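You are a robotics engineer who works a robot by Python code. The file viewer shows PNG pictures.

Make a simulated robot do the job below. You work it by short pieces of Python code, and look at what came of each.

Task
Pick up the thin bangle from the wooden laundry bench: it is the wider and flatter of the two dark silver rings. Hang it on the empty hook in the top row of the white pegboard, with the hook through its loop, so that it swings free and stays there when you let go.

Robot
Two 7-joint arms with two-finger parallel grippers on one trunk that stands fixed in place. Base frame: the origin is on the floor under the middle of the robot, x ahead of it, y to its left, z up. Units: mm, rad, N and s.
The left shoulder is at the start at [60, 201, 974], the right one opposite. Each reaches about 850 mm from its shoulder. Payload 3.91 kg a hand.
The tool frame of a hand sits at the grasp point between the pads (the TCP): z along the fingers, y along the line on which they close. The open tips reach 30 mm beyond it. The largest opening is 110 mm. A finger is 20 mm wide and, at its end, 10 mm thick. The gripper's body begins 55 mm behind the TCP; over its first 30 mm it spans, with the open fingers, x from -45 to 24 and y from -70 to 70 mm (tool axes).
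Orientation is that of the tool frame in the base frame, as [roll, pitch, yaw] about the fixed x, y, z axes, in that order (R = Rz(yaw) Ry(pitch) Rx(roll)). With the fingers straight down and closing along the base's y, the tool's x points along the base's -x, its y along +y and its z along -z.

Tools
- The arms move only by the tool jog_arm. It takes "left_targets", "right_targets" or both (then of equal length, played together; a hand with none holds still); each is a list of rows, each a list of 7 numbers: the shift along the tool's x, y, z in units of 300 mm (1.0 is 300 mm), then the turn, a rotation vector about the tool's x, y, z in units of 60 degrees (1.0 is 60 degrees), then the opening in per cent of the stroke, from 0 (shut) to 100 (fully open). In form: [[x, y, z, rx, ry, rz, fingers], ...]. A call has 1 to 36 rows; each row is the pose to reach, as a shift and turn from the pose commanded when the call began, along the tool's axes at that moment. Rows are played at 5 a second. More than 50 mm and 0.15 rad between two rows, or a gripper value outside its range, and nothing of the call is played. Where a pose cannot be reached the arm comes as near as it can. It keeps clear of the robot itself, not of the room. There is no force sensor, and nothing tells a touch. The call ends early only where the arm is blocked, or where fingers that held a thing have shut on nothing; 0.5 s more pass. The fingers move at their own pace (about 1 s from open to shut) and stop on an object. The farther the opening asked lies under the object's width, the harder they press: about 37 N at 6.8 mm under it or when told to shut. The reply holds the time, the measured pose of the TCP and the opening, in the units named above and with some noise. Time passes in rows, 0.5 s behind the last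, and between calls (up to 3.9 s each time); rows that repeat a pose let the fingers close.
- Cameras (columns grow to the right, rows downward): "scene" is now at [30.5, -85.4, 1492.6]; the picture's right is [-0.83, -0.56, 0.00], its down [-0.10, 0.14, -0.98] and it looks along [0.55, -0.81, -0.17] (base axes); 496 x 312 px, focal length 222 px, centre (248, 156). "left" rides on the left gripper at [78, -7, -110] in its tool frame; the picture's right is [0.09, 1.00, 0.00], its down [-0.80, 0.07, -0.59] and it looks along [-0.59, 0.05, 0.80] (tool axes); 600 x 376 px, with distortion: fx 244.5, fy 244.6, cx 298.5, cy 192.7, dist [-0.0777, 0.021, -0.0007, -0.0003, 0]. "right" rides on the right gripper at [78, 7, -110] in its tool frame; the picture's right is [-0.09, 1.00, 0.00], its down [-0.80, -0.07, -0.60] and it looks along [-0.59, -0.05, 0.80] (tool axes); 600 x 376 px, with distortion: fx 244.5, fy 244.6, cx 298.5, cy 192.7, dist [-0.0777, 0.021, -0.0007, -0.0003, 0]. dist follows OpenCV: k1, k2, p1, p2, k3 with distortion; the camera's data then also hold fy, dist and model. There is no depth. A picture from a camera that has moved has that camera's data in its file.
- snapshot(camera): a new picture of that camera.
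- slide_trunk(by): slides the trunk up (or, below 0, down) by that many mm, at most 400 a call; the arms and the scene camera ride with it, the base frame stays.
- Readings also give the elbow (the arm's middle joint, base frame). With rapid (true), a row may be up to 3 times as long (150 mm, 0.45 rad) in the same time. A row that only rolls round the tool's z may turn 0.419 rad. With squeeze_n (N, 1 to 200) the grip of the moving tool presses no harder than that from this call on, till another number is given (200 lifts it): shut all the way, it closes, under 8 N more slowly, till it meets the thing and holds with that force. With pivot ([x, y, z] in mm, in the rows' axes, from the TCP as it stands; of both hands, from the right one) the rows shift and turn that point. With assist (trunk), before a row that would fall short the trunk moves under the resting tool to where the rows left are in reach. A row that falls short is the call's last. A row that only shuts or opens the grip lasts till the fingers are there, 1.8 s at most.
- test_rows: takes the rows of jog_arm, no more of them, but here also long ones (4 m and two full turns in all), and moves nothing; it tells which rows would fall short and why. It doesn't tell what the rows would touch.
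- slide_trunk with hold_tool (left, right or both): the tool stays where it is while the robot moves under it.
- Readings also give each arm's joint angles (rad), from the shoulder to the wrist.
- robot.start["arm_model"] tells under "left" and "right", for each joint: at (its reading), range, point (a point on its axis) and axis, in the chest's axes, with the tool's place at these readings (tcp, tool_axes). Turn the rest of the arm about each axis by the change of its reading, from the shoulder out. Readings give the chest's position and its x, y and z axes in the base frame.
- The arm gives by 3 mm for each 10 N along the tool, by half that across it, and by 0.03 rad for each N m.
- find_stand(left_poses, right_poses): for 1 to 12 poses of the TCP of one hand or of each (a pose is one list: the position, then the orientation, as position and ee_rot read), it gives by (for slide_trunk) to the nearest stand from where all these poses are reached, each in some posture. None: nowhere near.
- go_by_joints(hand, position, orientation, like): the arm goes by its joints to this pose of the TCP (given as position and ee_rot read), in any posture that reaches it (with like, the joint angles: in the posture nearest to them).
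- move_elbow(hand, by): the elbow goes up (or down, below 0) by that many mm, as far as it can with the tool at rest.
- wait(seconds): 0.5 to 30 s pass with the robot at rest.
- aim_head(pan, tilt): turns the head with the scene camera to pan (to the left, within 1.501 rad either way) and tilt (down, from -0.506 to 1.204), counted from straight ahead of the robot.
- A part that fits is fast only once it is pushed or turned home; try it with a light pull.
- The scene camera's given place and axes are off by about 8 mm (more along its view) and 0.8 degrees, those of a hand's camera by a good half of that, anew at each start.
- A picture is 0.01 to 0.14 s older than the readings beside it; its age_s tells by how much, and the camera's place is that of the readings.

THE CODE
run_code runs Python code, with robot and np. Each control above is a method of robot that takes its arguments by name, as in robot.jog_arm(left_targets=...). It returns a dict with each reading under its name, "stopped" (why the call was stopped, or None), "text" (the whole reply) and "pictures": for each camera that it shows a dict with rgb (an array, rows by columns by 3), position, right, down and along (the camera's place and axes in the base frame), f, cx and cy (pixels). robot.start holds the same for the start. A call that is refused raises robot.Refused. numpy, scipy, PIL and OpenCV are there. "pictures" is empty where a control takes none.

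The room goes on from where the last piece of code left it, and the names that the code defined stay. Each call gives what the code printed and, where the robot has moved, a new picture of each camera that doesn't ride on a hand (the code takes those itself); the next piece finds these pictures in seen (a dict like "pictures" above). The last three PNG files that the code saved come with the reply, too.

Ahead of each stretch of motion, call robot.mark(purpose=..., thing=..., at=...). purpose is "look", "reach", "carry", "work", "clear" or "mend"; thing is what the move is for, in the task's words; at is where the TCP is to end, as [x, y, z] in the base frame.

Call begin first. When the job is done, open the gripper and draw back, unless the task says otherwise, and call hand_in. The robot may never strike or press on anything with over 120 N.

Request:
begin()

```text
The code runs in /workdir/runs/start0.
t: 0.0
left_position: [420.3, 200.6, 1213.0]
left_ee_rot: [3.142, 0.001, -3.141]
left_width: 110.1
left_joint angles: [-0.511, 0.278, -0.162, 0.99, -0.311, 1.983, 0.243]
left_elbow: [141.4, 271.5, 1293.9]
right_position: [420.4, -201.6, 1214.0]
right_ee_rot: [-3.14, -0.003, 3.141]
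right_width: 109.8
right_joint angles: [-0.478, 0.276, -0.11, 0.99, -0.325, 1.986, 0.253]
right_elbow: [142.5, -273.4, 1293.8]
trunk travel left (down, up): [-418.0, 172.0]
chest position: [1.1, -0.3, 972.7]
chest axes: [[1.0, 0.0, -0.0015], [0.0, 1.0, 0.0], [0.0015, 0.0, 1.0]]
head pan, tilt: [-0.972, 0.175]
at 0 s; pictures: scene
```

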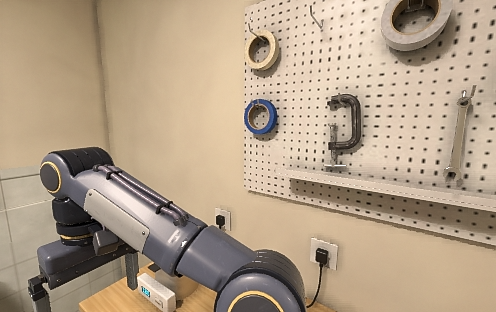

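```python
from PIL import Image
import cv2, json
print(robot.start.keys())
print(robot.start['text'])
print(robot.start['arm_model'])
def save(p,name,s=2):
    im=Image.fromarray(np.asarray(p['rgb']).astype(np.uint8))
    im.resize((im.width*s,im.height*s),Image.LANCZOS).save(name)
P0={}
for c in ['scene','left','right']:
    r=robot.snapshot(camera=c)
    p=r['pictures'][c]; P0[c]=p
    print({k:v for k,v in p.items() if k!='rgb'})
    save(p,c+'.png')
```

```text
dict_keys(['stopped', 'text', 't', 'left_position', 'left_ee_rot', 'left_width', 'left_joint angles', 'left_elbow', 'right_position', 'right_ee_rot', 'right_width', 'right_joint angles', 'right_elbow', 'trunk travel left (down, up)', 'chest position', 'chest axes', 'head pan, tilt', 'pictures', 'arm_model'])
t: 0.0
left_position: [420.3, 200.6, 1213.0]
left_ee_rot: [3.142, 0.001, -3.141]
left_width: 110.1
left_joint angles: [-0.511, 0.278, -0.162, 0.99, -0.311, 1.983, 0.243]
left_elbow: [141.4, 271.5, 1293.9]
right_position: [420.4, -201.6, 1214.0]
right_ee_rot: [-3.14, -0.003, 3.141]
right_width: 109.8
right_joint angles: [-0.478, 0.276, -0.11, 0.99, -0.325, 1.986, 0.253]
right_elbow: [142.5, -273.4, 1293.8]
trunk travel left (down, up): [-418.0, 172.0]
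chest position: [1.1, -0.3, 972.7]
chest axes: [[1.0, 0.0, -0.0015], [0.0, 1.0, 0.0], [0.0015, 0.0, 1.0]]
head pan, tilt: [-0.972, 0.175]
{'left': {'at': [-0.51191, 0.27786, -0.16266, 0.9903, -0.31015, 1.98234, 0.24278], 'range': [[-2.25147, 2.25147], [-1.46608, 2.05949], [-2.56563, 2.56563], [0.03491, 2.6529], [-2.86234, 2.86234], [-2.00713, 2.00713], [-3.00197, 3.00197]], 'point': [[58.7, 146.2, -150.9], [58.5, 201.4, 0.3], [82.6, 222.1, 96.6], [138.9, 270.2, 321.3], [227.6, 248.2, 361.5], [416.1, 201.5, 446.8], [416.3, 201.5, 376.8]], 'axis': [[-0.0014, 0.3429, 0.9394], [0.4904, 0.8189, -0.2982], [-0.2377, -0.2035, -0.9498], [0.3481, 0.895, -0.2789], [-0.8887, 0.2203, -0.4022], [0.2404, 0.9707, 0.0006], [-0.0024, 0.0, 1.0]], 'slides': [False, False, False, False, False, False, False], 'tcp': [416.6, 201.5, 241.8], 'tool_axes': [[-1.0, 0.0, -0.0024], [0.0, 1.0, 0.0], [0.0024, 0.0, -1.0]]}, 'right': {'at': [-0.47805, 0.27611, -0.11083, 0.9903, -0.32376, 1.98653, 0.25377], 'range': [[-2.25147, 2.25147], [-1.46608, 2.05949], [-2.56563, 2.56563], [0.03491, 2.6529], [-2.86234, 2.86234], [-2.00713, 2.00713], [-3.00197, 3.00197]], 'point': [[58.7, -146.2, -150.9], [58.5, -201.4, 0.3], [82.9, -222.9, 96.4], [139.8, -273.1, 320.5], [228.2, -250.1, 361.0], [415.9, -201.4, 447.0], [416.0, -201.3, 377.0]], 'axis': [[0.0014, 0.3429, -0.9394], [-0.4605, 0.8341, 0.3037], [0.2406, -0.2121, 0.9472], [-0.3632, 0.8853, 0.2905], [0.8847, 0.2298, 0.4057], [-0.2513, 0.9679, -0.0004], [0.0021, 0.0002, -1.0]], 'slides': [False, False, False, False, False, False, False], 'tcp': [416.3, -201.3, 242.0], 'tool_axes': [[-1.0, -0.0001, -0.0021], [-0.0001, 1.0, 0.0001], [0.0021, 0.0002, -1.0]]}}
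{'position': array([  30.5,  -85.4, 1492.6]), 'right': array([-0.826 , -0.5637,  0.0013]), 'down': array([-0.099 ,  0.1429, -0.9848]), 'along': array([ 0.5549, -0.8135, -0.1739]), 'f': 221.9, 'cx': 248.0, 'cy': 156.0, 'age_s': 0.03}
{'position': array([ 342.8,  194.8, 1324.6]), 'right': array([-0.088 ,  0.9961,  0.    ]), 'down': array([0.8011, 0.0707, 0.5943]), 'along': array([ 0.592 ,  0.0523, -0.8042]), 'f': 244.5, 'cx': 298.5, 'cy': 192.7, 'fy': 244.6, 'dist': array([-0.0777,  0.021 , -0.0007, -0.0003,  0.    ]), 'model': 'radial', 'age_s': 0.03}
{'position': array([ 343.2, -195.3, 1324.8]), 'right': array([ 0.0882,  0.9961, -0.0015]), 'down': array([ 0.8019, -0.0702,  0.5934]), 'along': array([ 0.5909, -0.0536, -0.805 ]), 'f': 244.5, 'cx': 298.5, 'cy': 192.7, 'fy': 244.6, 'dist': array([-0.0777,  0.021 , -0.0007, -0.0003,  0.    ]), 'model': 'radial', 'age_s': 0.046}
at 0 s; pictures: scene.png, left.png, right.png
```

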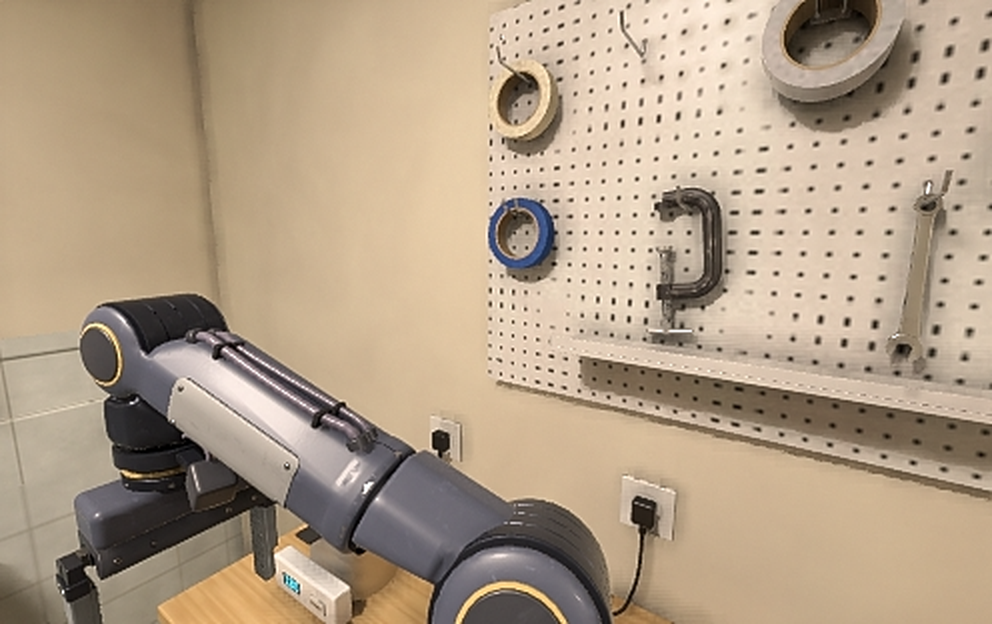

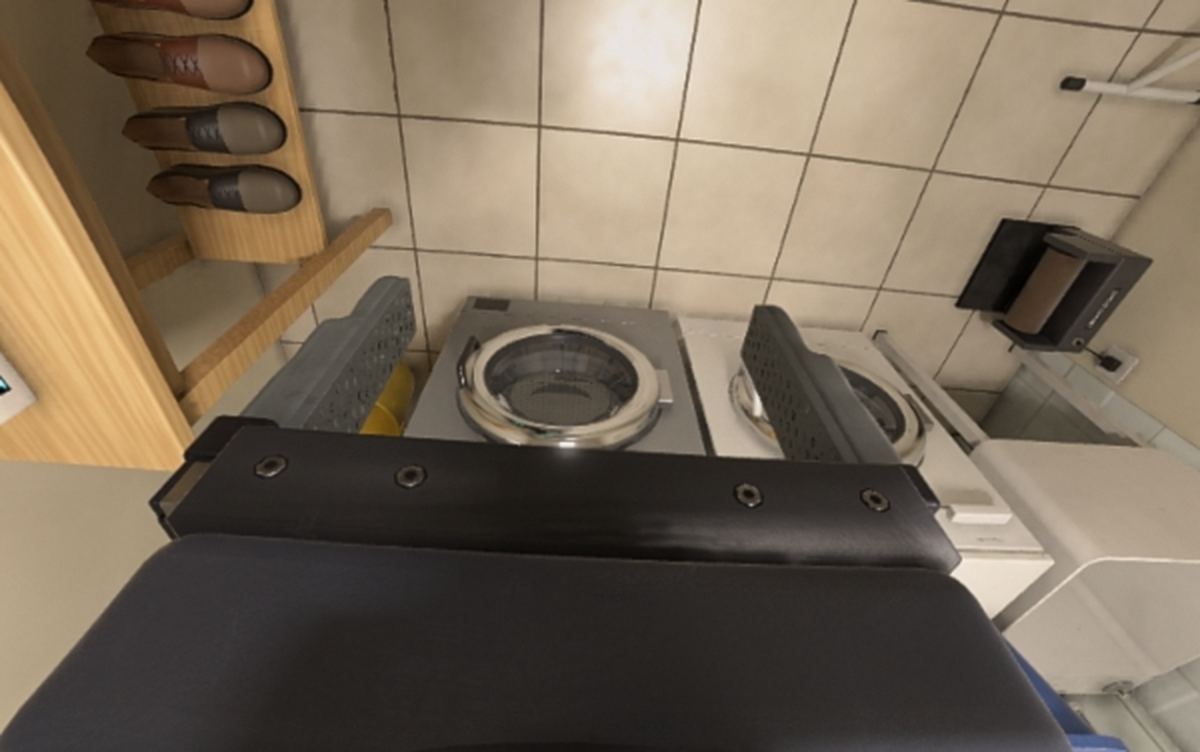

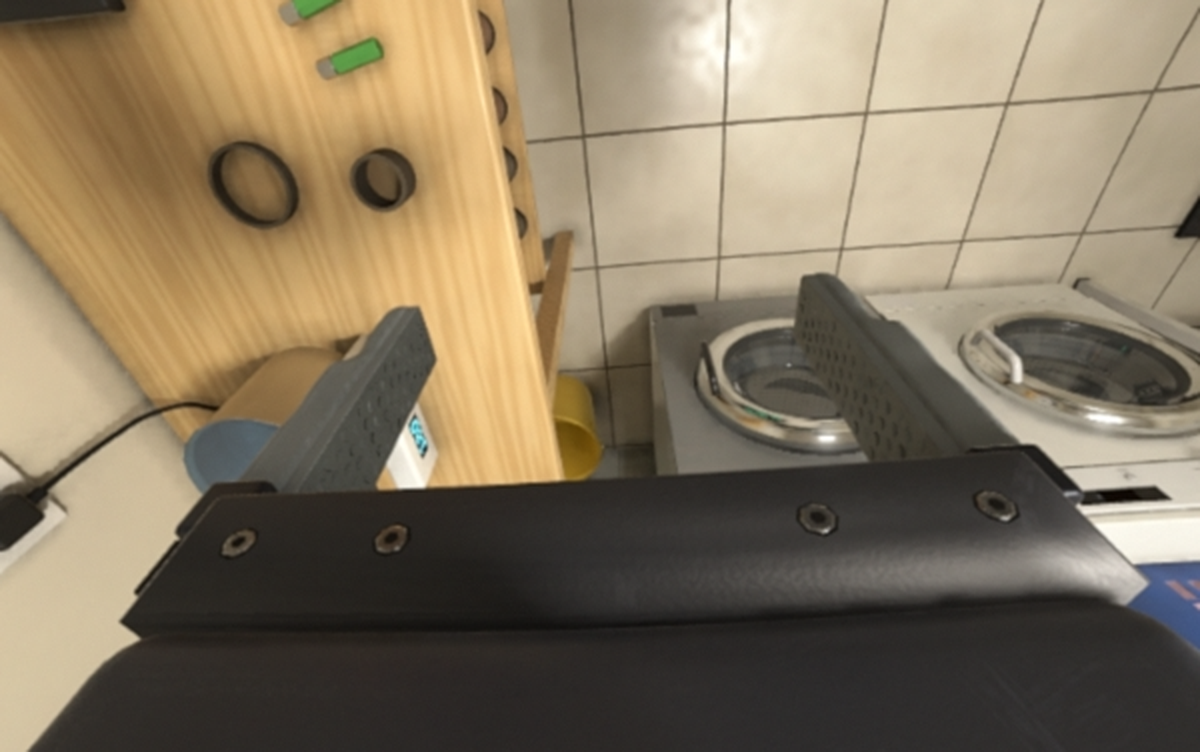

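```python
from scipy.spatial.transform import Rotation as Rot
np.set_printoptions(precision=3,suppress=True,linewidth=160)
def Kd(p):
    K=np.array([[p['f'],0,p['cx']],[0,p.get('fy',p['f']),p['cy']],[0,0,1.]])
    return K,np.array(p.get('dist',np.zeros(5)),float)
def Rc(p): return np.stack([p['right'],p['down'],p['along']],1)
def ray(p,u,v):
    K,d=Kd(p)
    x=cv2.undistortPointsIter(np.array([[[u,v]]],float),K,d,None,None,(3,100,1e-9))[0,0]
    r=Rc(p)@np.array([x[0],x[1],1]); return r/np.linalg.norm(r)
def proj(p,X):
    K,d=Kd(p)
    X=np.atleast_2d(np.array(X,float))
    Xc=(X-p['position'])@Rc(p)
    return cv2.projectPoints(Xc,np.zeros(3),np.zeros(3),K,d)[0][:,0]
def hit(p,u,v,val,ax=2):
    r=ray(p,u,v); o=np.array(p['position']); return o+r*(val-o[ax])/r[ax]
def tri(obs):
    A=np.zeros((3,3));b=np.zeros(3)
    for p,u,v in obs:
        r=ray(p,u,v);M=np.eye(3)-np.outer(r,r);A+=M;b+=M@p['position']
    X=np.linalg.solve(A,b)
    return X,[proj(p,X)[0]-[u,v] for p,u,v in obs]
def crop(p,name,u0,v0,u1,v1,s=8):
    im=Image.fromarray(np.asarray(p['rgb']).astype(np.uint8)).crop((u0,v0,u1,v1))
    im.resize((im.width*s,im.height*s),Image.BICUBIC).save(name)
for z in [800,850,900,950,1000]: print(z,hit(P0['right'],126,92,z))
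robot.mark(purpose='look',thing='thin bangle on the laundry bench',at=[420,-201,1214])
r=robot.aim_head(pan=-1.15,tilt=0.75)
print(r['text'])
P1=robot.snapshot(camera='scene')['pictures']['scene']; save(P1,'scene.png')
```

```text
800 [ 432.736 -571.171  800.   ]
850 [ 424.206 -535.36   850.   ]
900 [ 415.675 -499.549  900.   ]
950 [ 407.145 -463.738  950.   ]
1000 [ 398.614 -427.927 1000.   ]
t: 1.4
left_position: [420.2, 200.8, 1213.4]
left_ee_rot: [3.142, -0.001, -3.141]
left_width: 110.1
left_joint angles: [-0.511, 0.279, -0.162, 0.988, -0.311, 1.984, 0.243]
left_elbow: [141.4, 271.5, 1293.9]
right_position: [420.3, -201.4, 1214.4]
right_ee_rot: [-3.14, -0.003, 3.141]
right_width: 109.8
right_joint angles: [-0.478, 0.278, -0.11, 0.988, -0.323, 1.99, 0.255]
right_elbow: [142.5, -273.4, 1293.8]
trunk travel left (down, up): [-418.0, 172.0]
chest position: [1.1, -0.3, 972.7]
chest axes: [[1.0, 0.0, -0.0015], [0.0, 1.0, 0.0], [0.0015, 0.0, 1.0]]
head pan, tilt: [-1.15, 0.75]
at 1 s; pictures: scene, scene.png
```

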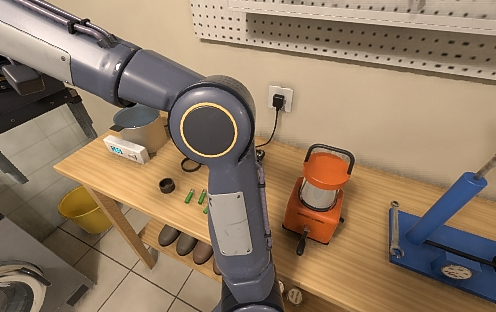

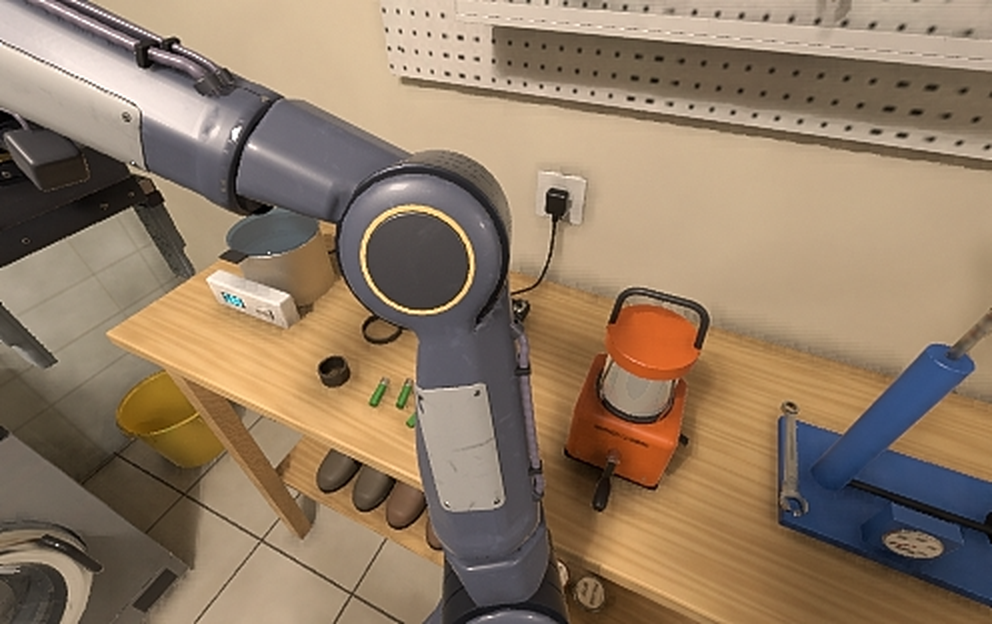

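```python
crop(P1,'a.png',140,140,220,220,10)
crop(P0['right'],'b.png',90,0,230,130,7)
print(tri([(P1,166.5,185),(P0['right'],191,89)]))
print(tri([(P1,190,164),(P0['right'],126,92)]))
print(tri([(P1,189,195.5),(P0['right'],175,29)]))
print(tri([(P1,53.5,167),(P0['left'],87,235)]))
print({k:v for k,v in P1.items() if k!='rgb'})
```

```text
(array([ 425.578, -387.591,  891.885]), [array([ 0.081, -0.075]), array([ 0.197, -0.008])])
(array([ 417.81 , -504.255,  886.645]), [array([ 0.498, -1.028]), array([ 2.479, -0.413])])
(array([ 336.958, -382.916,  892.357]), [array([ 0.163, -0.204]), array([0.541, 0.027])])
(array([ 810.15 , -289.354,  915.   ]), [array([-1.88 , -2.599]), array([ 2.135, -3.742])])
{'position': array([   9.2,  -82.7, 1435.2]), 'right': array([-0.913, -0.409,  0.001]), 'down': array([-0.28 ,  0.622, -0.731]), 'along': array([ 0.298, -0.668, -0.682]), 'f': 221.9, 'cx': 248.0, 'cy': 156.0, 'age_s': 0.047}
at 1 s; pictures: a.png, b.png
```

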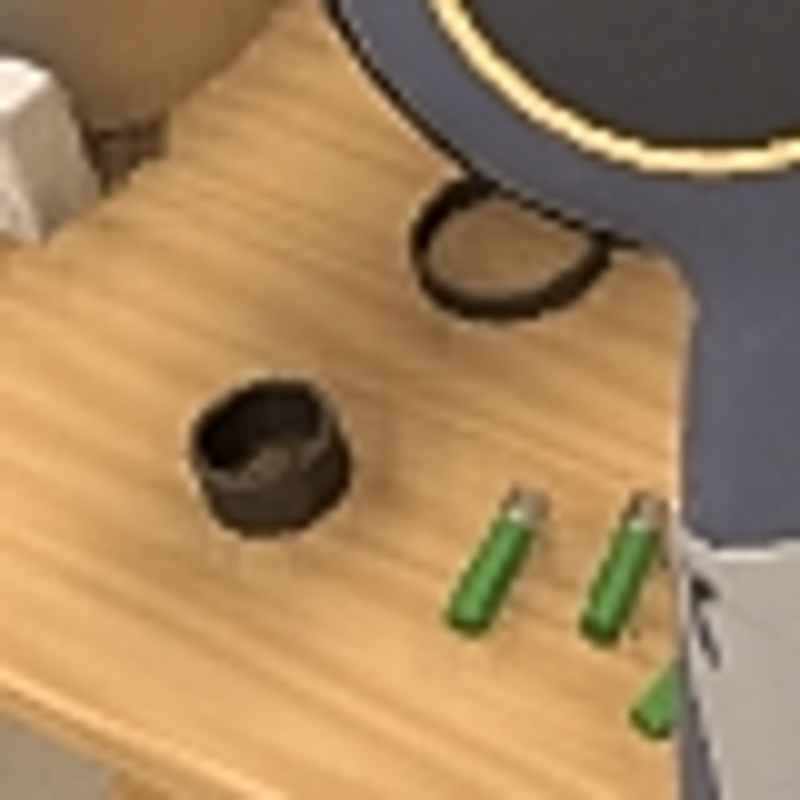

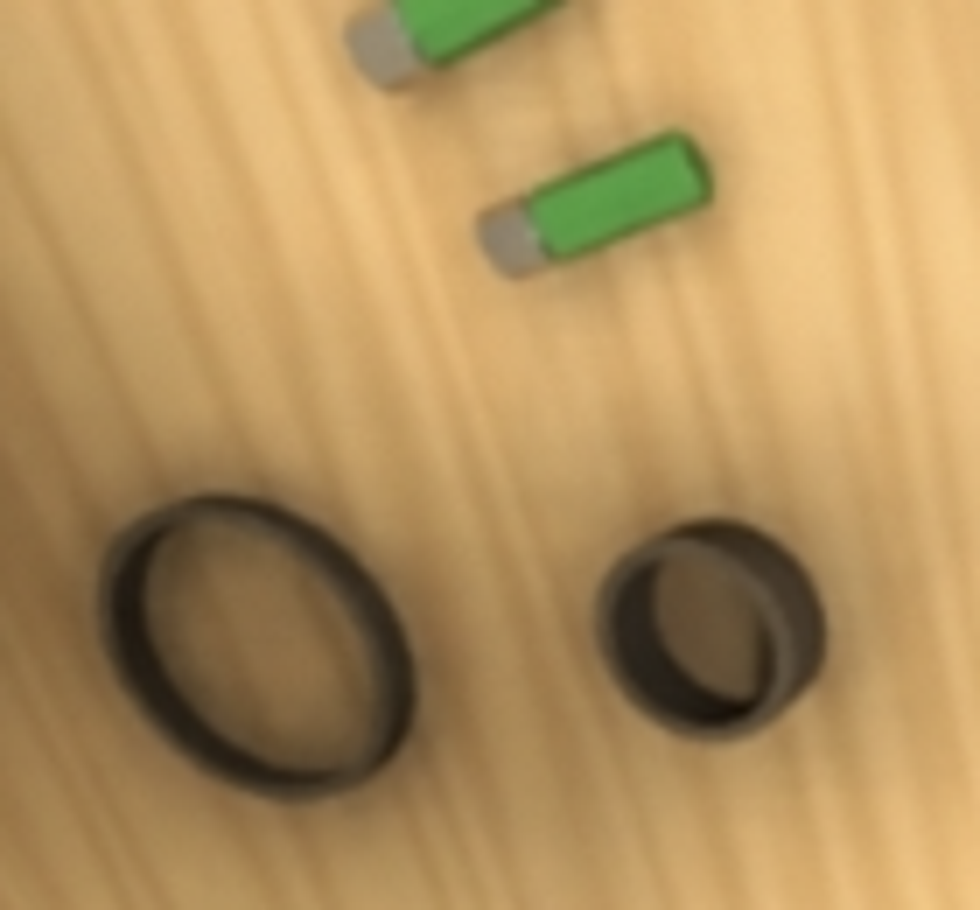

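```python
print(ray(P0['scene'],317,18))
robot.mark(purpose='look',thing='empty hook in the top row of the pegboard',at=[420,-201,1214])
r=robot.aim_head(pan=-1.28,tilt=-0.25)
P2=robot.snapshot(camera='scene')['pictures']['scene']; save(P2,'scene.png')
print({k:v for k,v in P2.items() if k!='rgb'})
```

```text
[ 0.295 -0.885  0.36 ]
{'position': array([  -1.6,  -87.4, 1534.5]), 'right': array([-0.958, -0.286,  0.002]), 'down': array([ 0.07 , -0.238, -0.969]), 'along': array([ 0.278, -0.928,  0.248]), 'f': 221.9, 'cx': 248.0, 'cy': 156.0, 'age_s': 0.021}
at 3 s; pictures: scene, scene.png
```

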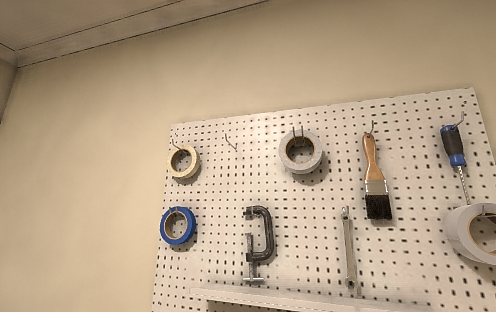

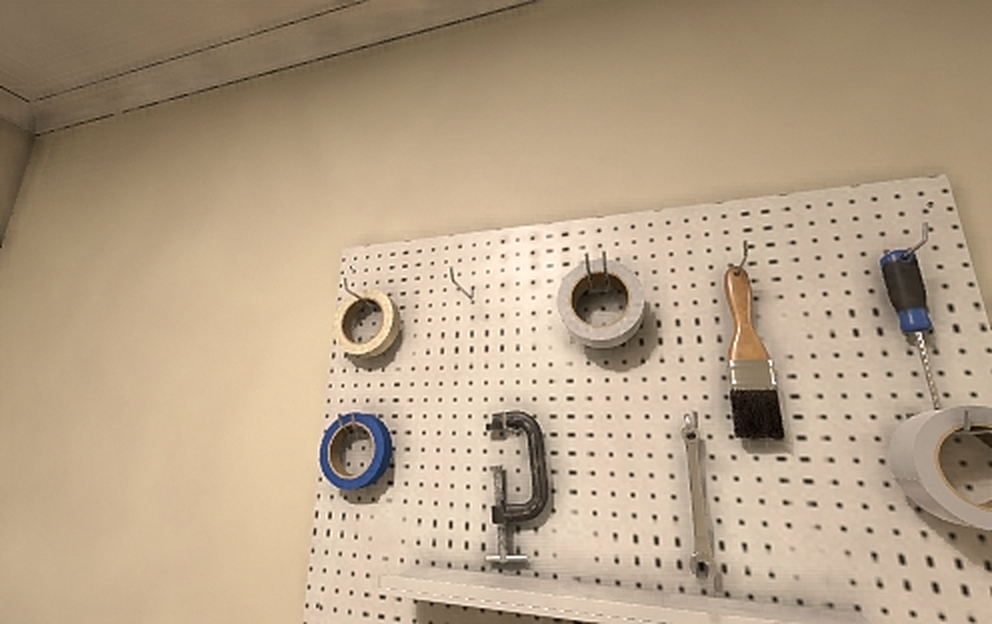

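```python
crop(P2,'a.png',205,115,265,175,14)
crop(P0['scene'],'b.png',290,0,350,60,14)
# wall distance: sockets & board corners
print('board BL',tri([(P0['scene'],245,190),(P1,194,37)]))
print('socket',tri([(P0['scene'],321.5,255.5),(P1,278,101),(P0['right'],7,258)]))
print('blue tape',tri([(P0['scene'],260.5,116),(P2,178,226)]))
print('clamp',tri([(P0['scene'],335,166),(P2,253,279)]))
print('bench back edge',hit(P0['right'],0,105,880),hit(P0['right'],72,198,880),hit(P1,300,147,880),hit(P1,400,179,880))
print('bench front edge',hit(P0['right'],238,0,880),hit(P0['right'],281,238,880),hit(P1,53,167,880),hit(P1,200,240,880))
crop(P2,'c.png',150,80,496,312,3)
```

```text
board BL (array([ 459.582, -692.513, 1239.849]), [array([-0.581,  0.224]), array([ 0.656, -0.287])])
socket (array([ -82.283,  440.799, 1727.749]), [array([ 11.31 , -38.877]), array([20.046,  2.073]), array([66.27 , -9.968])])
blue tape (array([ 401.387, -698.949, 1495.331]), [array([-0.055, -0.031]), array([0.077, 0.038])])
clamp (array([ 176.569, -739.263, 1355.921]), [array([-0.66 , -0.694]), array([0.693, 0.777])])
bench back edge [ 415.196 -770.94   880.   ] [ 638.103 -776.219  880.   ] [  90.279 -753.968  880.   ] [-252.139 -730.272  880.   ]
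bench front edge [ 311.224 -282.481  880.   ] [ 812.955 -283.773  880.   ] [ 846.885 -296.97   880.   ] [ 234.524 -281.631  880.   ]
at 3 s; pictures: a.png, b.png, c.png
```

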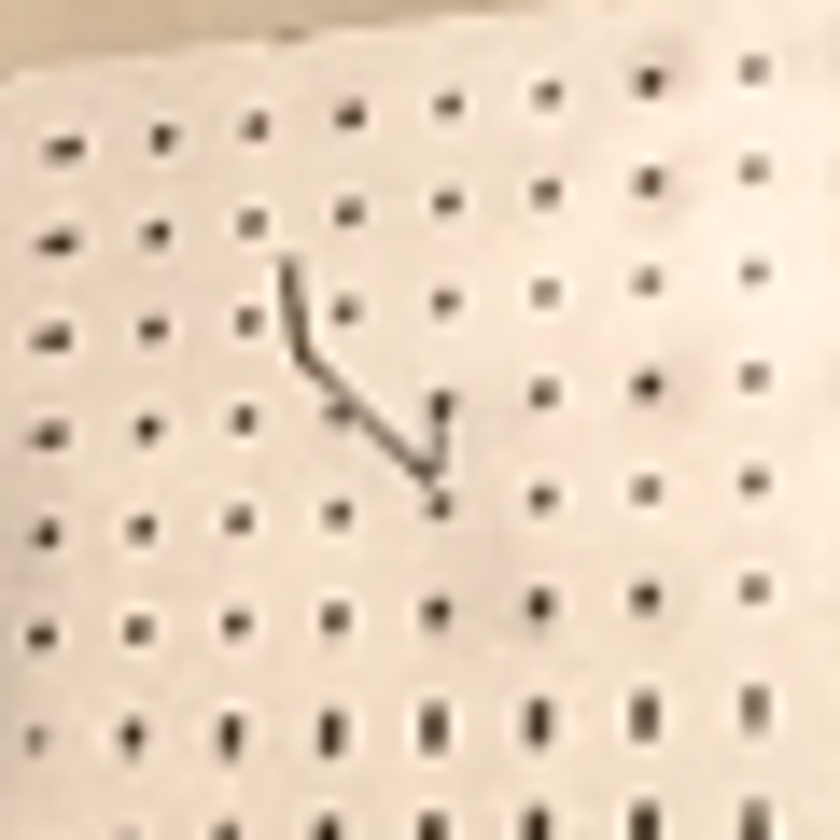

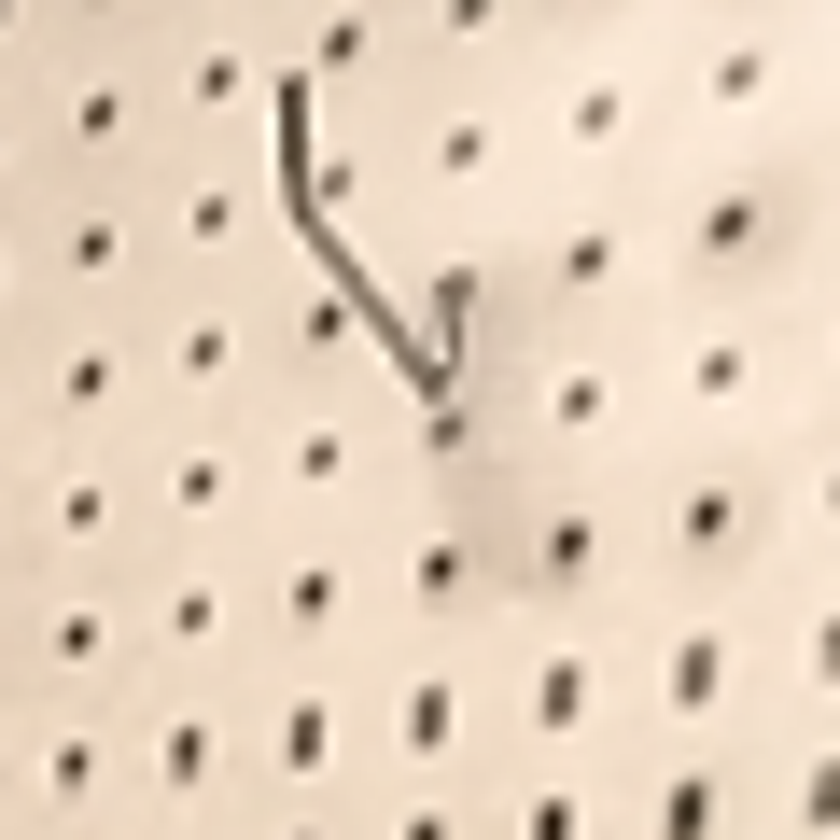

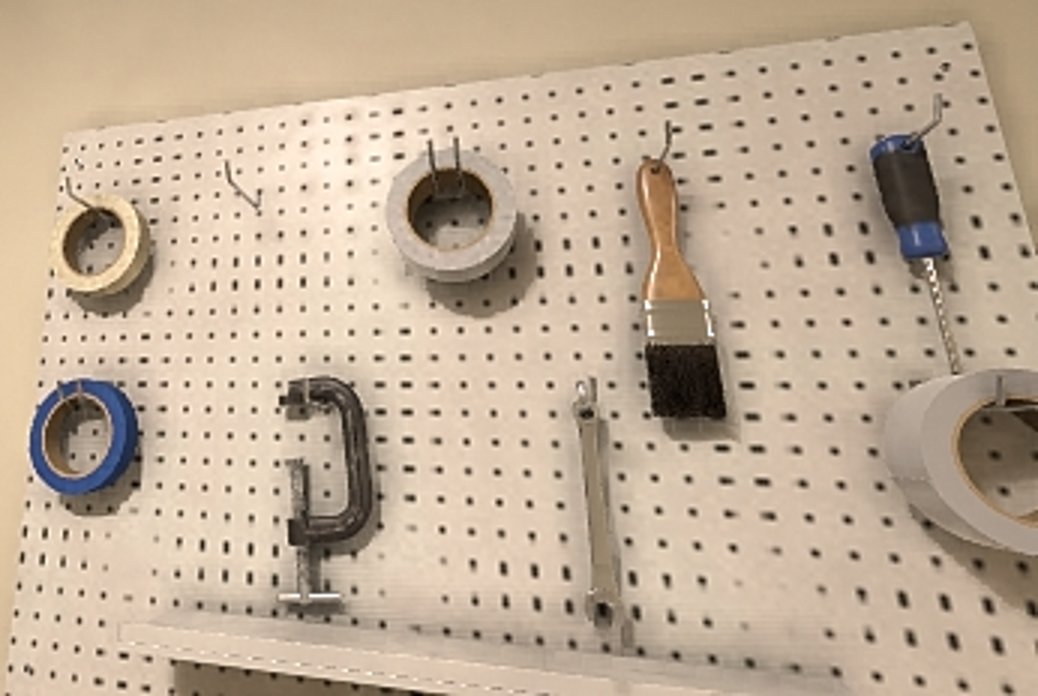

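```python
from scipy.optimize import least_squares
def cA(x,y): return (205+x/14,115+y/14)
def cB(x,y): return (290+x/14,0+y/14)
for Y in [-720,-740,-750,-760,-780]:
    a=hit(P2,*cA(44,535),Y,1);b=hit(P2,*cA(754,482),Y,1);c=hit(P2,*cA(449,104),Y,1);d=hit(P2,*cA(436,612),Y,1)
    print(Y,(b-a)/7,(d-c)/5)
    root=hit(P2,*cA(434,478),Y,1);root0=hit(P0['scene'],*cB(438,392),Y,1)
    print('   root',root,root0)
    for nm,A,B in [('bend',(303,357),(298,210)),('tip',(288,260),(292,75))]:
        print('   ',nm,hit(P2,*cA(*A),root[0],0),hit(P0['scene'],*cB(*B),root0[0],0))
for nm,A,B in [('hole',(439,506),(446,430)),('bend',(303,357),(298,210)),('tip',(288,260),(292,75))]:
    print(nm,tri([(P2,*cA(*A)),(P0['scene'],*cB(*B))]))
```

```text
-720 [-24.322   0.     -0.132] [  0.262   0.    -24.225]
   root [ 227.134 -720.    1728.504] [ 229.429 -720.    1724.013]
    bend [ 227.134 -641.318 1732.078] [ 229.429 -639.706 1727.961]
    tip [ 227.134 -632.139 1749.582] [ 229.429 -633.908 1746.318]
-740 [-25.091   0.     -0.137] [  0.271   0.    -24.991]
   root [ 234.366 -740.    1734.638] [ 235.699 -740.    1731.306]
    bend [ 234.366 -658.83  1738.324] [ 235.699 -657.175 1735.379]
    tip [ 234.366 -649.361 1756.382] [ 235.699 -651.195 1754.314]
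-750 [-25.476   0.     -0.139] [  0.275   0.    -25.374]
   root [ 237.982 -750.    1737.705] [ 238.834 -750.    1734.953]
    bend [ 237.982 -667.587 1741.448] [ 238.834 -665.91  1739.088]
    tip [ 237.982 -657.972 1759.782] [ 238.834 -659.838 1758.312]
-760 [-25.86    0.     -0.141] [  0.279   0.    -25.756]
   root [ 241.598 -760.    1740.772] [ 241.968 -760.    1738.599]
    bend [ 241.598 -676.343 1744.571] [ 241.968 -674.645 1742.796]
    tip [ 241.598 -666.583 1763.182] [ 241.968 -668.482 1762.31 ]
-780 [-26.629   0.     -0.145] [  0.287   0.    -26.522]
   root [ 248.829 -780.    1746.905] [ 248.238 -780.    1745.892]
    bend [ 248.829 -693.855 1750.818] [ 248.238 -692.114 1750.214]
    tip [ 248.829 -683.806 1769.982] [ 248.238 -685.768 1770.306]
hole (array([ 247.802, -783.067, 1739.94 ]), [array([0.206, 0.151]), array([-0.212, -0.19 ])])
bend (array([ 248.48 , -692.906, 1750.514]), [array([ 0.003, -0.01 ]), array([0.032, 0.001])])
tip (array([ 246.228, -678.845, 1767.573]), [array([0.17 , 0.123]), array([-0.17 , -0.164])])
at 3 s; pictures: none, as the robot has not moved
```

```python
pr=P0['right']
print('pot base near',hit(pr,150,174,880),'pot rim',[hit(pr,93,228,z) for z in (980,1020)])
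print('dark obj',hit(pr,62,4,880),hit(pr,5,12,880))
print('pot from scene',hit(P1,152,152,880),[hit(P1,136,116,z) for z in (980,1020)],[hit(P1,116,128,z) for z in (980,1020)])
for a in [(100,600),(215,493),(415,690),(300,800),(150,720),(350,560)]:
    print(hit(pr,90+a[0]/7-.5,a[1]/7-.5,887))
def Rpick(yaw,tilt):
    # hand 'forward' heading yaw, tilt = fingers raised from straight down
    R0=np.array([[-1,0,0],[0,1,0],[0,0,-1.]])
    return Rot.from_euler('z',yaw,degrees=True).as_matrix()@Rot.from_euler('y',-tilt,degrees=True).as_matrix()@R0
def eul(R): return Rot.from_matrix(R).as_euler('xyz').tolist()
print(Rpick(-90,115))
for t in [100,105,110,115,120]:
    R=Rpick(-90,t)
    poses=[list(np.array(c)-24*R[:,2])+eul(R) for c in [(238,-600,1752),(238,-705,1752),(238,-705,1712)]]
    try: print(t,robot.find_stand(right_poses=poses)['text'])
    except Exception as e: print(t,e)
R=Rpick(-45,10)
print(robot.find_stand(right_poses=[[418,-506,912]+eul(R),[410,-498,1020]+eul(R)])['text'])
```

```text
pot base near [ 590.609 -545.559  880.   ] pot rim [array([ 650.199, -651.587,  980.   ]), array([ 614.584, -598.653, 1020.   ])]
dark obj [ 286.564 -549.412  880.   ] [ 288.812 -642.357  880.   ]
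pot from scene [ 587.59  -498.977  880.   ] [array([ 677.186, -556.419,  980.   ]), array([ 618.488, -514.792, 1020.   ])] [array([ 684.068, -470.324,  980.   ]), array([ 624.765, -436.263, 1020.   ])]
[ 402.216 -543.607  887.   ]
[ 382.327 -501.441  887.   ]
[ 432.827 -471.817  887.   ]
[ 456.604 -515.76   887.   ]
[ 431.877 -546.256  887.   ]
[ 400.895 -474.775  887.   ]
[[ 0.     1.     0.   ]
 [-0.423  0.    -0.906]
 [-0.906  0.     0.423]]
100 by: None
105 by: None
110 by: None
115 by: None
120 by: None
by: 0.0
at 3 s; pictures: scene
```

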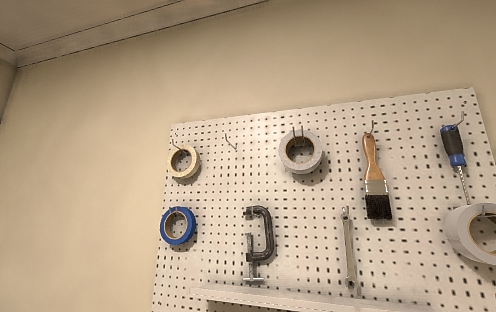

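```python
AM=robot.start['arm_model']['right']
q_at=np.array(AM['at']);rng=np.array(AM['range']);pts=np.array(AM['point']);axs=np.array(AM['axis']);axs/=np.linalg.norm(axs,axis=1)[:,None]
CH_R=np.array(robot.start['chest axes']).T
def fk(q,chz=972.7,full=False):
    R=np.eye(3);t=np.zeros(3);J=[]
    for i in range(7):
        J.append(R@pts[i]+t)
        Ri=Rot.from_rotvec(axs[i]*(q[i]-q_at[i])).as_matrix()
        t=t+R@(pts[i]-Ri@pts[i]);R=R@Ri
    c=np.array([1.1,-0.3,chz])
    p=CH_R@(R@np.array(AM['tcp'])+t)+c;Rt=CH_R@R@np.array(AM['tool_axes']).T
    if full: return p,Rt,np.array(J)@CH_R.T+c
    return p,Rt
print(fk(q_at,full=True))
def ik(p,R,q0,chz,w=0.5,m=0.03):
    def f(q):
        a,b=fk(q,chz)
        return np.r_[a-p,300*Rot.from_matrix(b@R.T).as_rotvec(),w*(q-q0)]
    s=least_squares(f,np.clip(q0,rng[:,0]+m+1e-3,rng[:,1]-m-1e-3),bounds=(rng[:,0]+m,rng[:,1]-m))
    return s.x,np.linalg.norm(s.fun[:3]),np.degrees(np.linalg.norm(s.fun[3:6])/300)
rs=np.random.RandomState(0)
for t in [110,120,130,140,150]:
    R=Rpick(-90,t)
    for c in [(238,-620,1752),(238,-700,1752),(238,-700,1712)]:
        p=np.array(c)-24*R[:,2]
        sols=[ik(p,R,q_at,1144)]+[ik(p,R,rs.uniform(rng[:,0],rng[:,1]),1144) for _ in range(4)]
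        b=min(sols,key=lambda s:s[1]+5*s[2])
        print(t,c,b, robot.find_stand(right_poses=[list(p)+eul(R)])['text'])
```

```text
(array([ 417.763, -201.6  , 1214.076]), array([[-1.   , -0.   ,  0.001],
       [-0.   ,  1.   ,  0.   ],
       [-0.001,  0.   , -1.   ]]), array([[  59.574, -146.5  ,  821.712],
       [  59.6  , -201.7  ,  972.912],
       [  84.145, -223.2  , 1068.976],
       [ 141.381, -273.4  , 1292.99 ],
       [ 229.841, -250.4  , 1333.358],
       [ 417.671, -201.7  , 1419.076],
       [ 417.666, -201.6  , 1349.076]]))
110 (238, -620, 1752) (array([-0.186, -0.096, -0.183,  0.834, -2.104,  1.066,  0.878]), np.float64(0.0014093877966401545), np.float64(0.0005444701724179805)) by: None
110 (238, -700, 1752) (array([-0.072,  0.072, -0.647,  0.542, -1.578,  0.735,  0.828]), np.float64(0.0037886021165762476), np.float64(0.0007899638121112922)) by: None
110 (238, -700, 1712) (array([ 2.221,  0.16 ,  2.101,  0.846,  0.976, -0.932, -2.141]), np.float64(0.003053995354745874), np.float64(0.00021115821881082197)) by: None
120 (238, -620, 1752) (array([-0.171, -0.165, -0.257,  1.011, -2.317,  0.974,  1.129]), np.float64(0.0017991158949317329), np.float64(0.000734336831036891)) by: None
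120 (238, -700, 1752) (array([-1.973, -0.601, -0.595,  0.756, -0.22 , -0.956, -2.724]), np.float64(0.0011744255495662824), np.float64(0.0003140203139184102)) by: None
120 (238, -700, 1712) (array([ 1.055, -0.088,  0.363,  0.99 ,  0.991, -0.667, -1.604]), np.float64(0.0026488442464655862), np.float64(0.0004222222170607095)) by: None
130 (238, -620, 1752) (array([-1.932, -0.718, -0.53 ,  1.123,  2.832,  1.041,  0.38 ]), np.float64(0.0013736536169989726), np.float64(0.0004055046688407289)) by: 100.0
130 (238, -700, 1752) (array([-0.128,  0.588, -2.364,  0.866,  0.396, -0.056,  0.441]), np.float64(0.0037708098393489085), np.float64(0.0013058730713628615)) by: None
130 (238, -700, 1712) (array([-1.239,  0.14 , -2.205,  1.069,  0.683, -0.641, -1.061]), np.float64(0.0024601499687280813), np.float64(0.000750388964886725)) by: 100.0
140 (238, -620, 1752) (array([-0.122, -0.197, -0.457,  1.178, -2.832,  0.912,  1.714]), np.float64(0.0030495334989217326), np.float64(0.0013510283054135406)) by: 100.0
140 (238, -700, 1752) (array([ 0.078,  0.676, -2.391,  0.904, -2.514,  0.237, -2.683]), np.float64(0.005217670977442064), np.float64(0.0010913129176971115)) by: None
140 (238, -700, 1712) (array([-1.009, -0.362, -1.172,  1.09 ,  0.016, -0.897, -1.45 ]), np.float64(0.0030397272971548124), np.float64(0.00021461858174750414)) by: 100.0
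150 (238, -620, 1752) (array([-0.24 , -0.178, -0.688,  1.181,  0.055, -0.97 , -1.164]), np.float64(0.0004138162609250027), np.float64(0.0003012218314164481)) by: 100.0
150 (238, -700, 1752) (array([1.829, 0.444, 1.871, 0.875, 2.783, 0.781, 1.763]), np.float64(0.0013469124438986397), np.float64(0.00017254074893785707)) by: None
150 (238, -700, 1712) (array([-2.221, -1.055, -0.001,  1.055,  2.486,  0.174,  0.005]), np.float64(0.002994232791381767), np.float64(0.0006951834999952098)) by: 100.0
at 3 s; pictures: scene
```

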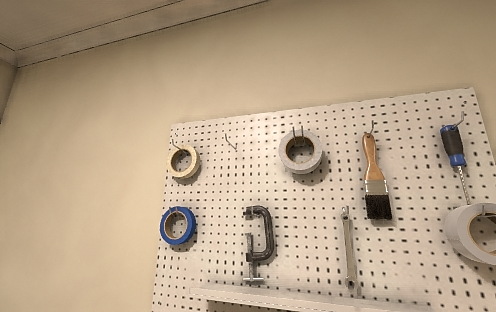

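```python
from scipy.spatial.transform import Slerp
def pose_of(r): return np.array(r['right_position'],float),Rot.from_euler('xyz',r['right_ee_rot']).as_matrix()
last=r
def rows_from(base,poses,grips):
    p0,R0=base
    return [list(R0.T@(p-p0)/300)+list(Rot.from_matrix(R0.T@R).as_rotvec()/(np.pi/3))+[float(g)] for (p,R),g in zip(poses,grips)]
def ease(n):
    t=np.arange(1,n+1)/n
    return 0.5-0.5*np.cos(np.pi*t)
def bez(C,s):
    C=[np.array(c,float) for c in C]
    while len(C)>1: C=[(1-s)*a+s*b for a,b in zip(C[:-1],C[1:])]
    return C[0]
def path(base,p1,R1,n,via=()):
    p0,R0=base; sl=Slerp([0,1],Rot.from_matrix([R0,R1]))
    return [(bez([p0,*via,p1],s),sl(min(s,1)).as_matrix()) for s in ease(n)]
Rg=Rpick(-50,12)
ring=np.array([418,-508,886.])
pre=ring-Rg[:,2]*(26+65)
base=pose_of(last)
poses=path(base,pre,Rg,14,via=[pre-Rg[:,2]*150])
rows=rows_from(base,poses,[100]*14)
print(pre,np.linalg.norm(np.diff([p for p,_ in poses],axis=0),axis=1))
t=robot.test_rows(right_targets=rows);print(t['text'])
```

```text
[ 405.838 -493.506  975.011] [20.604 31.958 40.17  44.76  45.828 43.979 40.12  35.164 29.73  23.998 17.827 11.059  3.758]
every row is in reach
at 3 s; pictures: scene
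```

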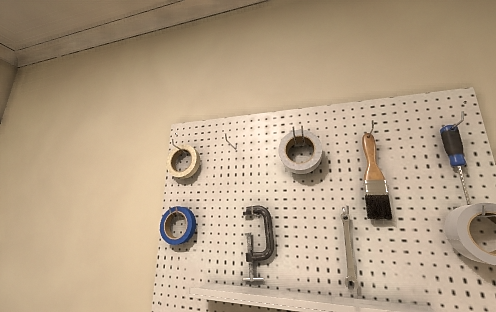

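```python
robot.mark(purpose='reach',thing='thin bangle',at=[417,-506,912])
last=robot.jog_arm(right_targets=rows);print(last['text'])
s=robot.snapshot(camera='right');P3=s['pictures']['right'];S3=s;save(P3,'right.png')
print(s['text'])
print({k:v for k,v in P3.items() if k!='rgb'})
```

```text
t: 6.7
left_position: [420.4, 201.5, 1213.8]
left_ee_rot: [3.142, -0.001, -3.141]
left_width: 110.1
left_joint angles: [-0.511, 0.279, -0.162, 0.99, -0.309, 1.983, 0.243]
left_elbow: [141.4, 271.5, 1293.9]
right_position: [405.6, -492.9, 975.5]
right_ee_rot: [3.137, 0.212, 2.266]
right_width: 109.8
right_joint angles: [0.059, 0.178, -0.518, 1.587, -0.305, 1.018, 0.407]
right_elbow: [118.5, -319.0, 1285.4]
right joints allow a turn about the tool's z of: [3.665, -3.491]
trunk travel left (down, up): [-418.0, 172.0]
chest position: [1.0, -0.8, 972.7]
chest axes: [[1.0, 0.0, -0.0014], [0.0, 1.0, 0.0005], [0.0014, -0.0005, 1.0]]
head pan, tilt: [-1.281, -0.251]
taken
{'position': array([ 347.3, -414.6, 1065.7]), 'right': array([0.819, 0.573, 0.022]), 'down': array([ 0.366, -0.552,  0.75 ]), 'along': array([ 0.442, -0.606, -0.662]), 'f': 244.5, 'cx': 298.5, 'cy': 192.7, 'fy': 244.6, 'dist': array([-0.078,  0.021, -0.001, -0.   ,  0.   ]), 'model': 'radial', 'age_s': 0.038}
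at 7 s; pictures: scene, right.png
```

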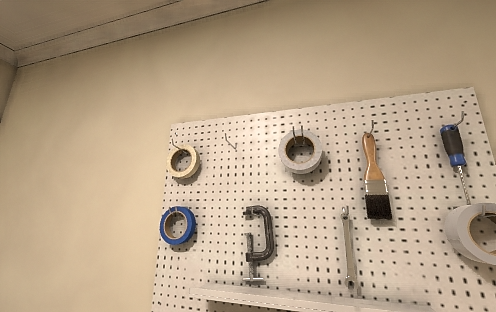

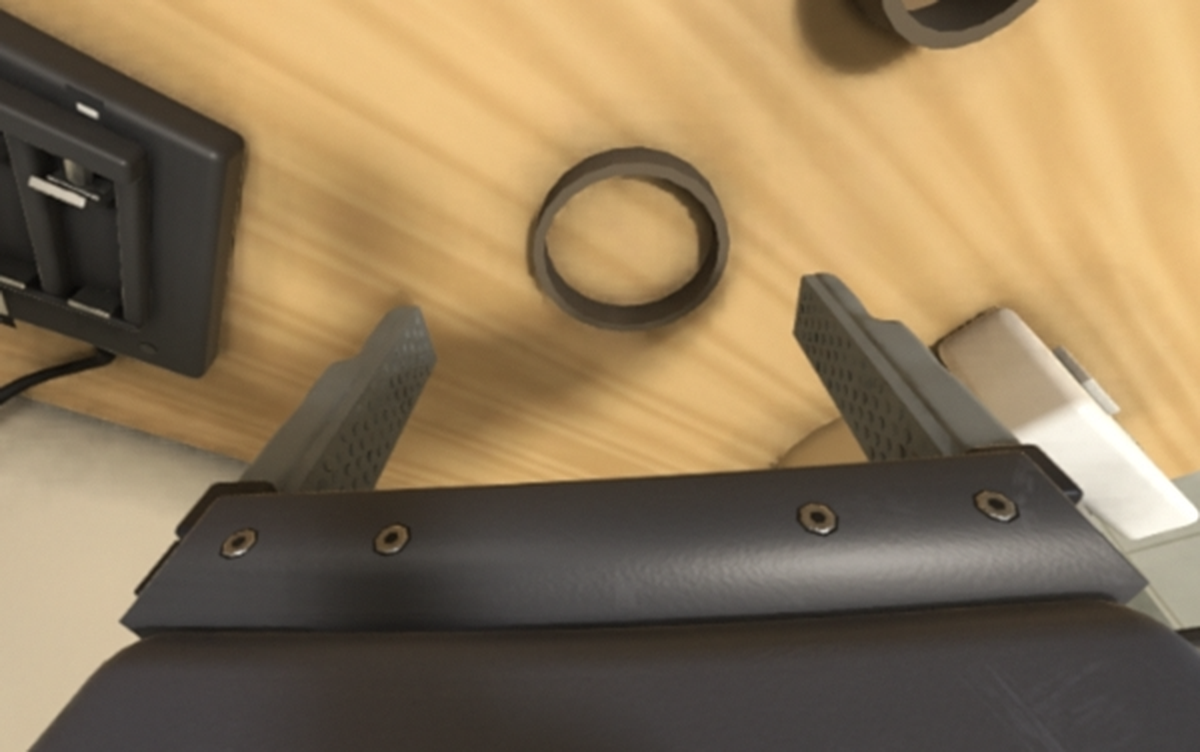

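```python
from scipy import ndimage as ndi
def edges(p,c,rmax,n=72):
    g=np.asarray(p['rgb']).astype(float)[...,0]
    out=[];inn=[]
    for a in np.linspace(0,2*np.pi,n,endpoint=False):
        rr=np.arange(rmax*0.3,rmax,0.05);d=np.array([np.cos(a),np.sin(a)])
        v=ndi.map_coordinates(g,[c[1]+rr*d[1],c[0]+rr*d[0]],order=3,mode='nearest') if False else ndi.map_coordinates(g,[c[1]+rr*d[1],c[0]+rr*d[0]],order=1)
        dv=ndi.gaussian_filter1d(v,12,order=1)
        inn.append(c+rr[np.argmin(dv)]*d);out.append(c+rr[np.argmax(dv)]*d)
    return np.array(inn),np.array(out)
TH=np.linspace(0,2*np.pi,181)[:-1]
def circ(c,r): return np.stack([c[0]+r*np.cos(TH),c[1]+r*np.sin(TH),np.full_like(TH,c[2])],1)
def rad(uv,c,ang):
    d=uv-c;return np.interp(ang,np.arctan2(d[:,1],d[:,0]),np.hypot(*d.T),period=2*np.pi)
obs=[(P0['right'],np.array([126.5,92.]),32),(P3,np.array([313,120.]),62)]
E=[edges(*o) for o in obs]
def res(x,cams):
    cx,cy,z0,h,Ri,Ro=x;out=[]
    for p,(_,c,_),(inn,ou) in zip(cams,obs,E):
        for e,R_,f in[(inn,Ri,np.minimum),(ou,Ro,np.maximum)]:
            d=e-c;ang=np.arctan2(d[:,1],d[:,0])
            m=f(rad(proj(p,circ([cx,cy,z0],R_)),c,ang),rad(proj(p,circ([cx,cy,z0+h],R_)),c,ang))
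            out.append(m-np.hypot(*d.T))
    return np.concatenate(out)
s=least_squares(res,[418,-508,880,10,33,38],loss='soft_l1',f_scale=0.5,args=([o[0] for o in obs],));print(s.x,np.std(s.fun))
# fingertips
pT,RT=pose_of(last)
im=cv2.resize(np.asarray(P3['rgb']).astype(np.uint8),None,fx=5,fy=5,interpolation=cv2.INTER_CUBIC)
for y in(-55,55):
    for x in(-10,10):
        uv=proj(P3,[pT+RT@[x,y,30],pT+RT@[x,y,-40]]);print(x,y,uv[0])
        a,b=((uv+.5)*5).astype(int);cv2.line(im,tuple(map(int,a)),tuple(map(int,b)),(255,0,0),1)
Image.fromarray(im[600:1300,600:1300]).save('a.png');Image.fromarray(im[600:1300,1850:2550]).save('b.png')
```

```text
[ 413.881 -486.244  913.109    7.837   28.494   34.526] 1.6046461347491865
-10 -55 [220.99  179.408]
10 -55 [212.558 153.253]
-10 55 [384.116 167.373]
10 55 [387.799 139.346]
at 7 s; pictures: a.png, b.png
```

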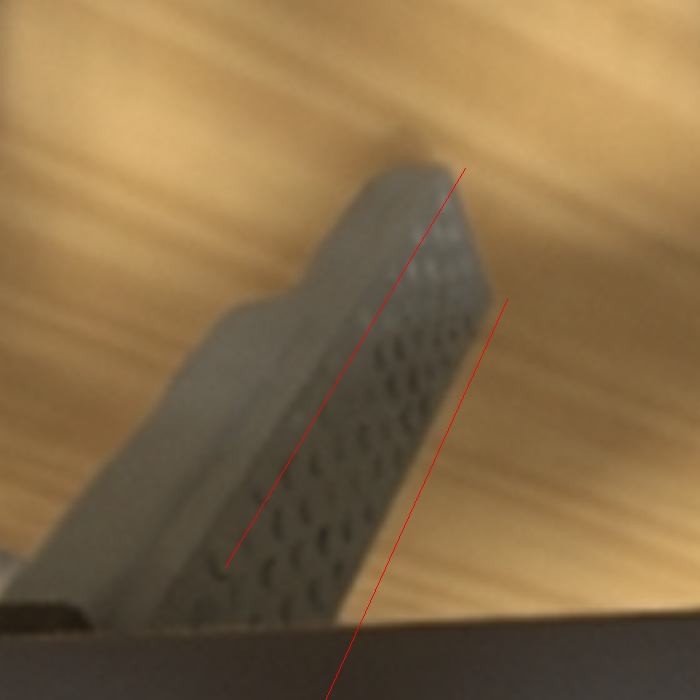

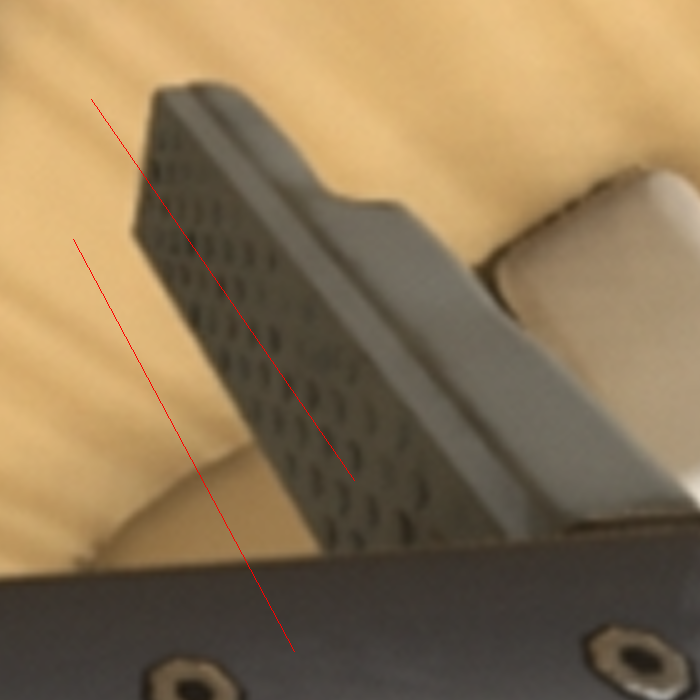

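```python
def grid(p,name,u0,v0,u1,v1,s=8,pts=(),gain=1.0):
    a=np.clip(np.asarray(p['rgb']).astype(float)[v0:v1,u0:u1]*gain,0,255).astype(np.uint8)
    im=cv2.resize(a,None,fx=s,fy=s,interpolation=cv2.INTER_CUBIC)
    for u,v in pts: cv2.circle(im,(int((u-u0+.5)*s),int((v-v0+.5)*s)),1,(255,0,0),-1)
    Image.fromarray(im).save(name)
grid(P0['left'],'a.png',110,120,470,270,4,gain=1.6)
grid(P3,'b.png',100,120,520,290,4,gain=1.4)
grid(P3,'c.png',255,62,375,175,8,pts=np.vstack(E[1]))
```

```text
at 7 s; pictures: a.png, b.png, c.png
```

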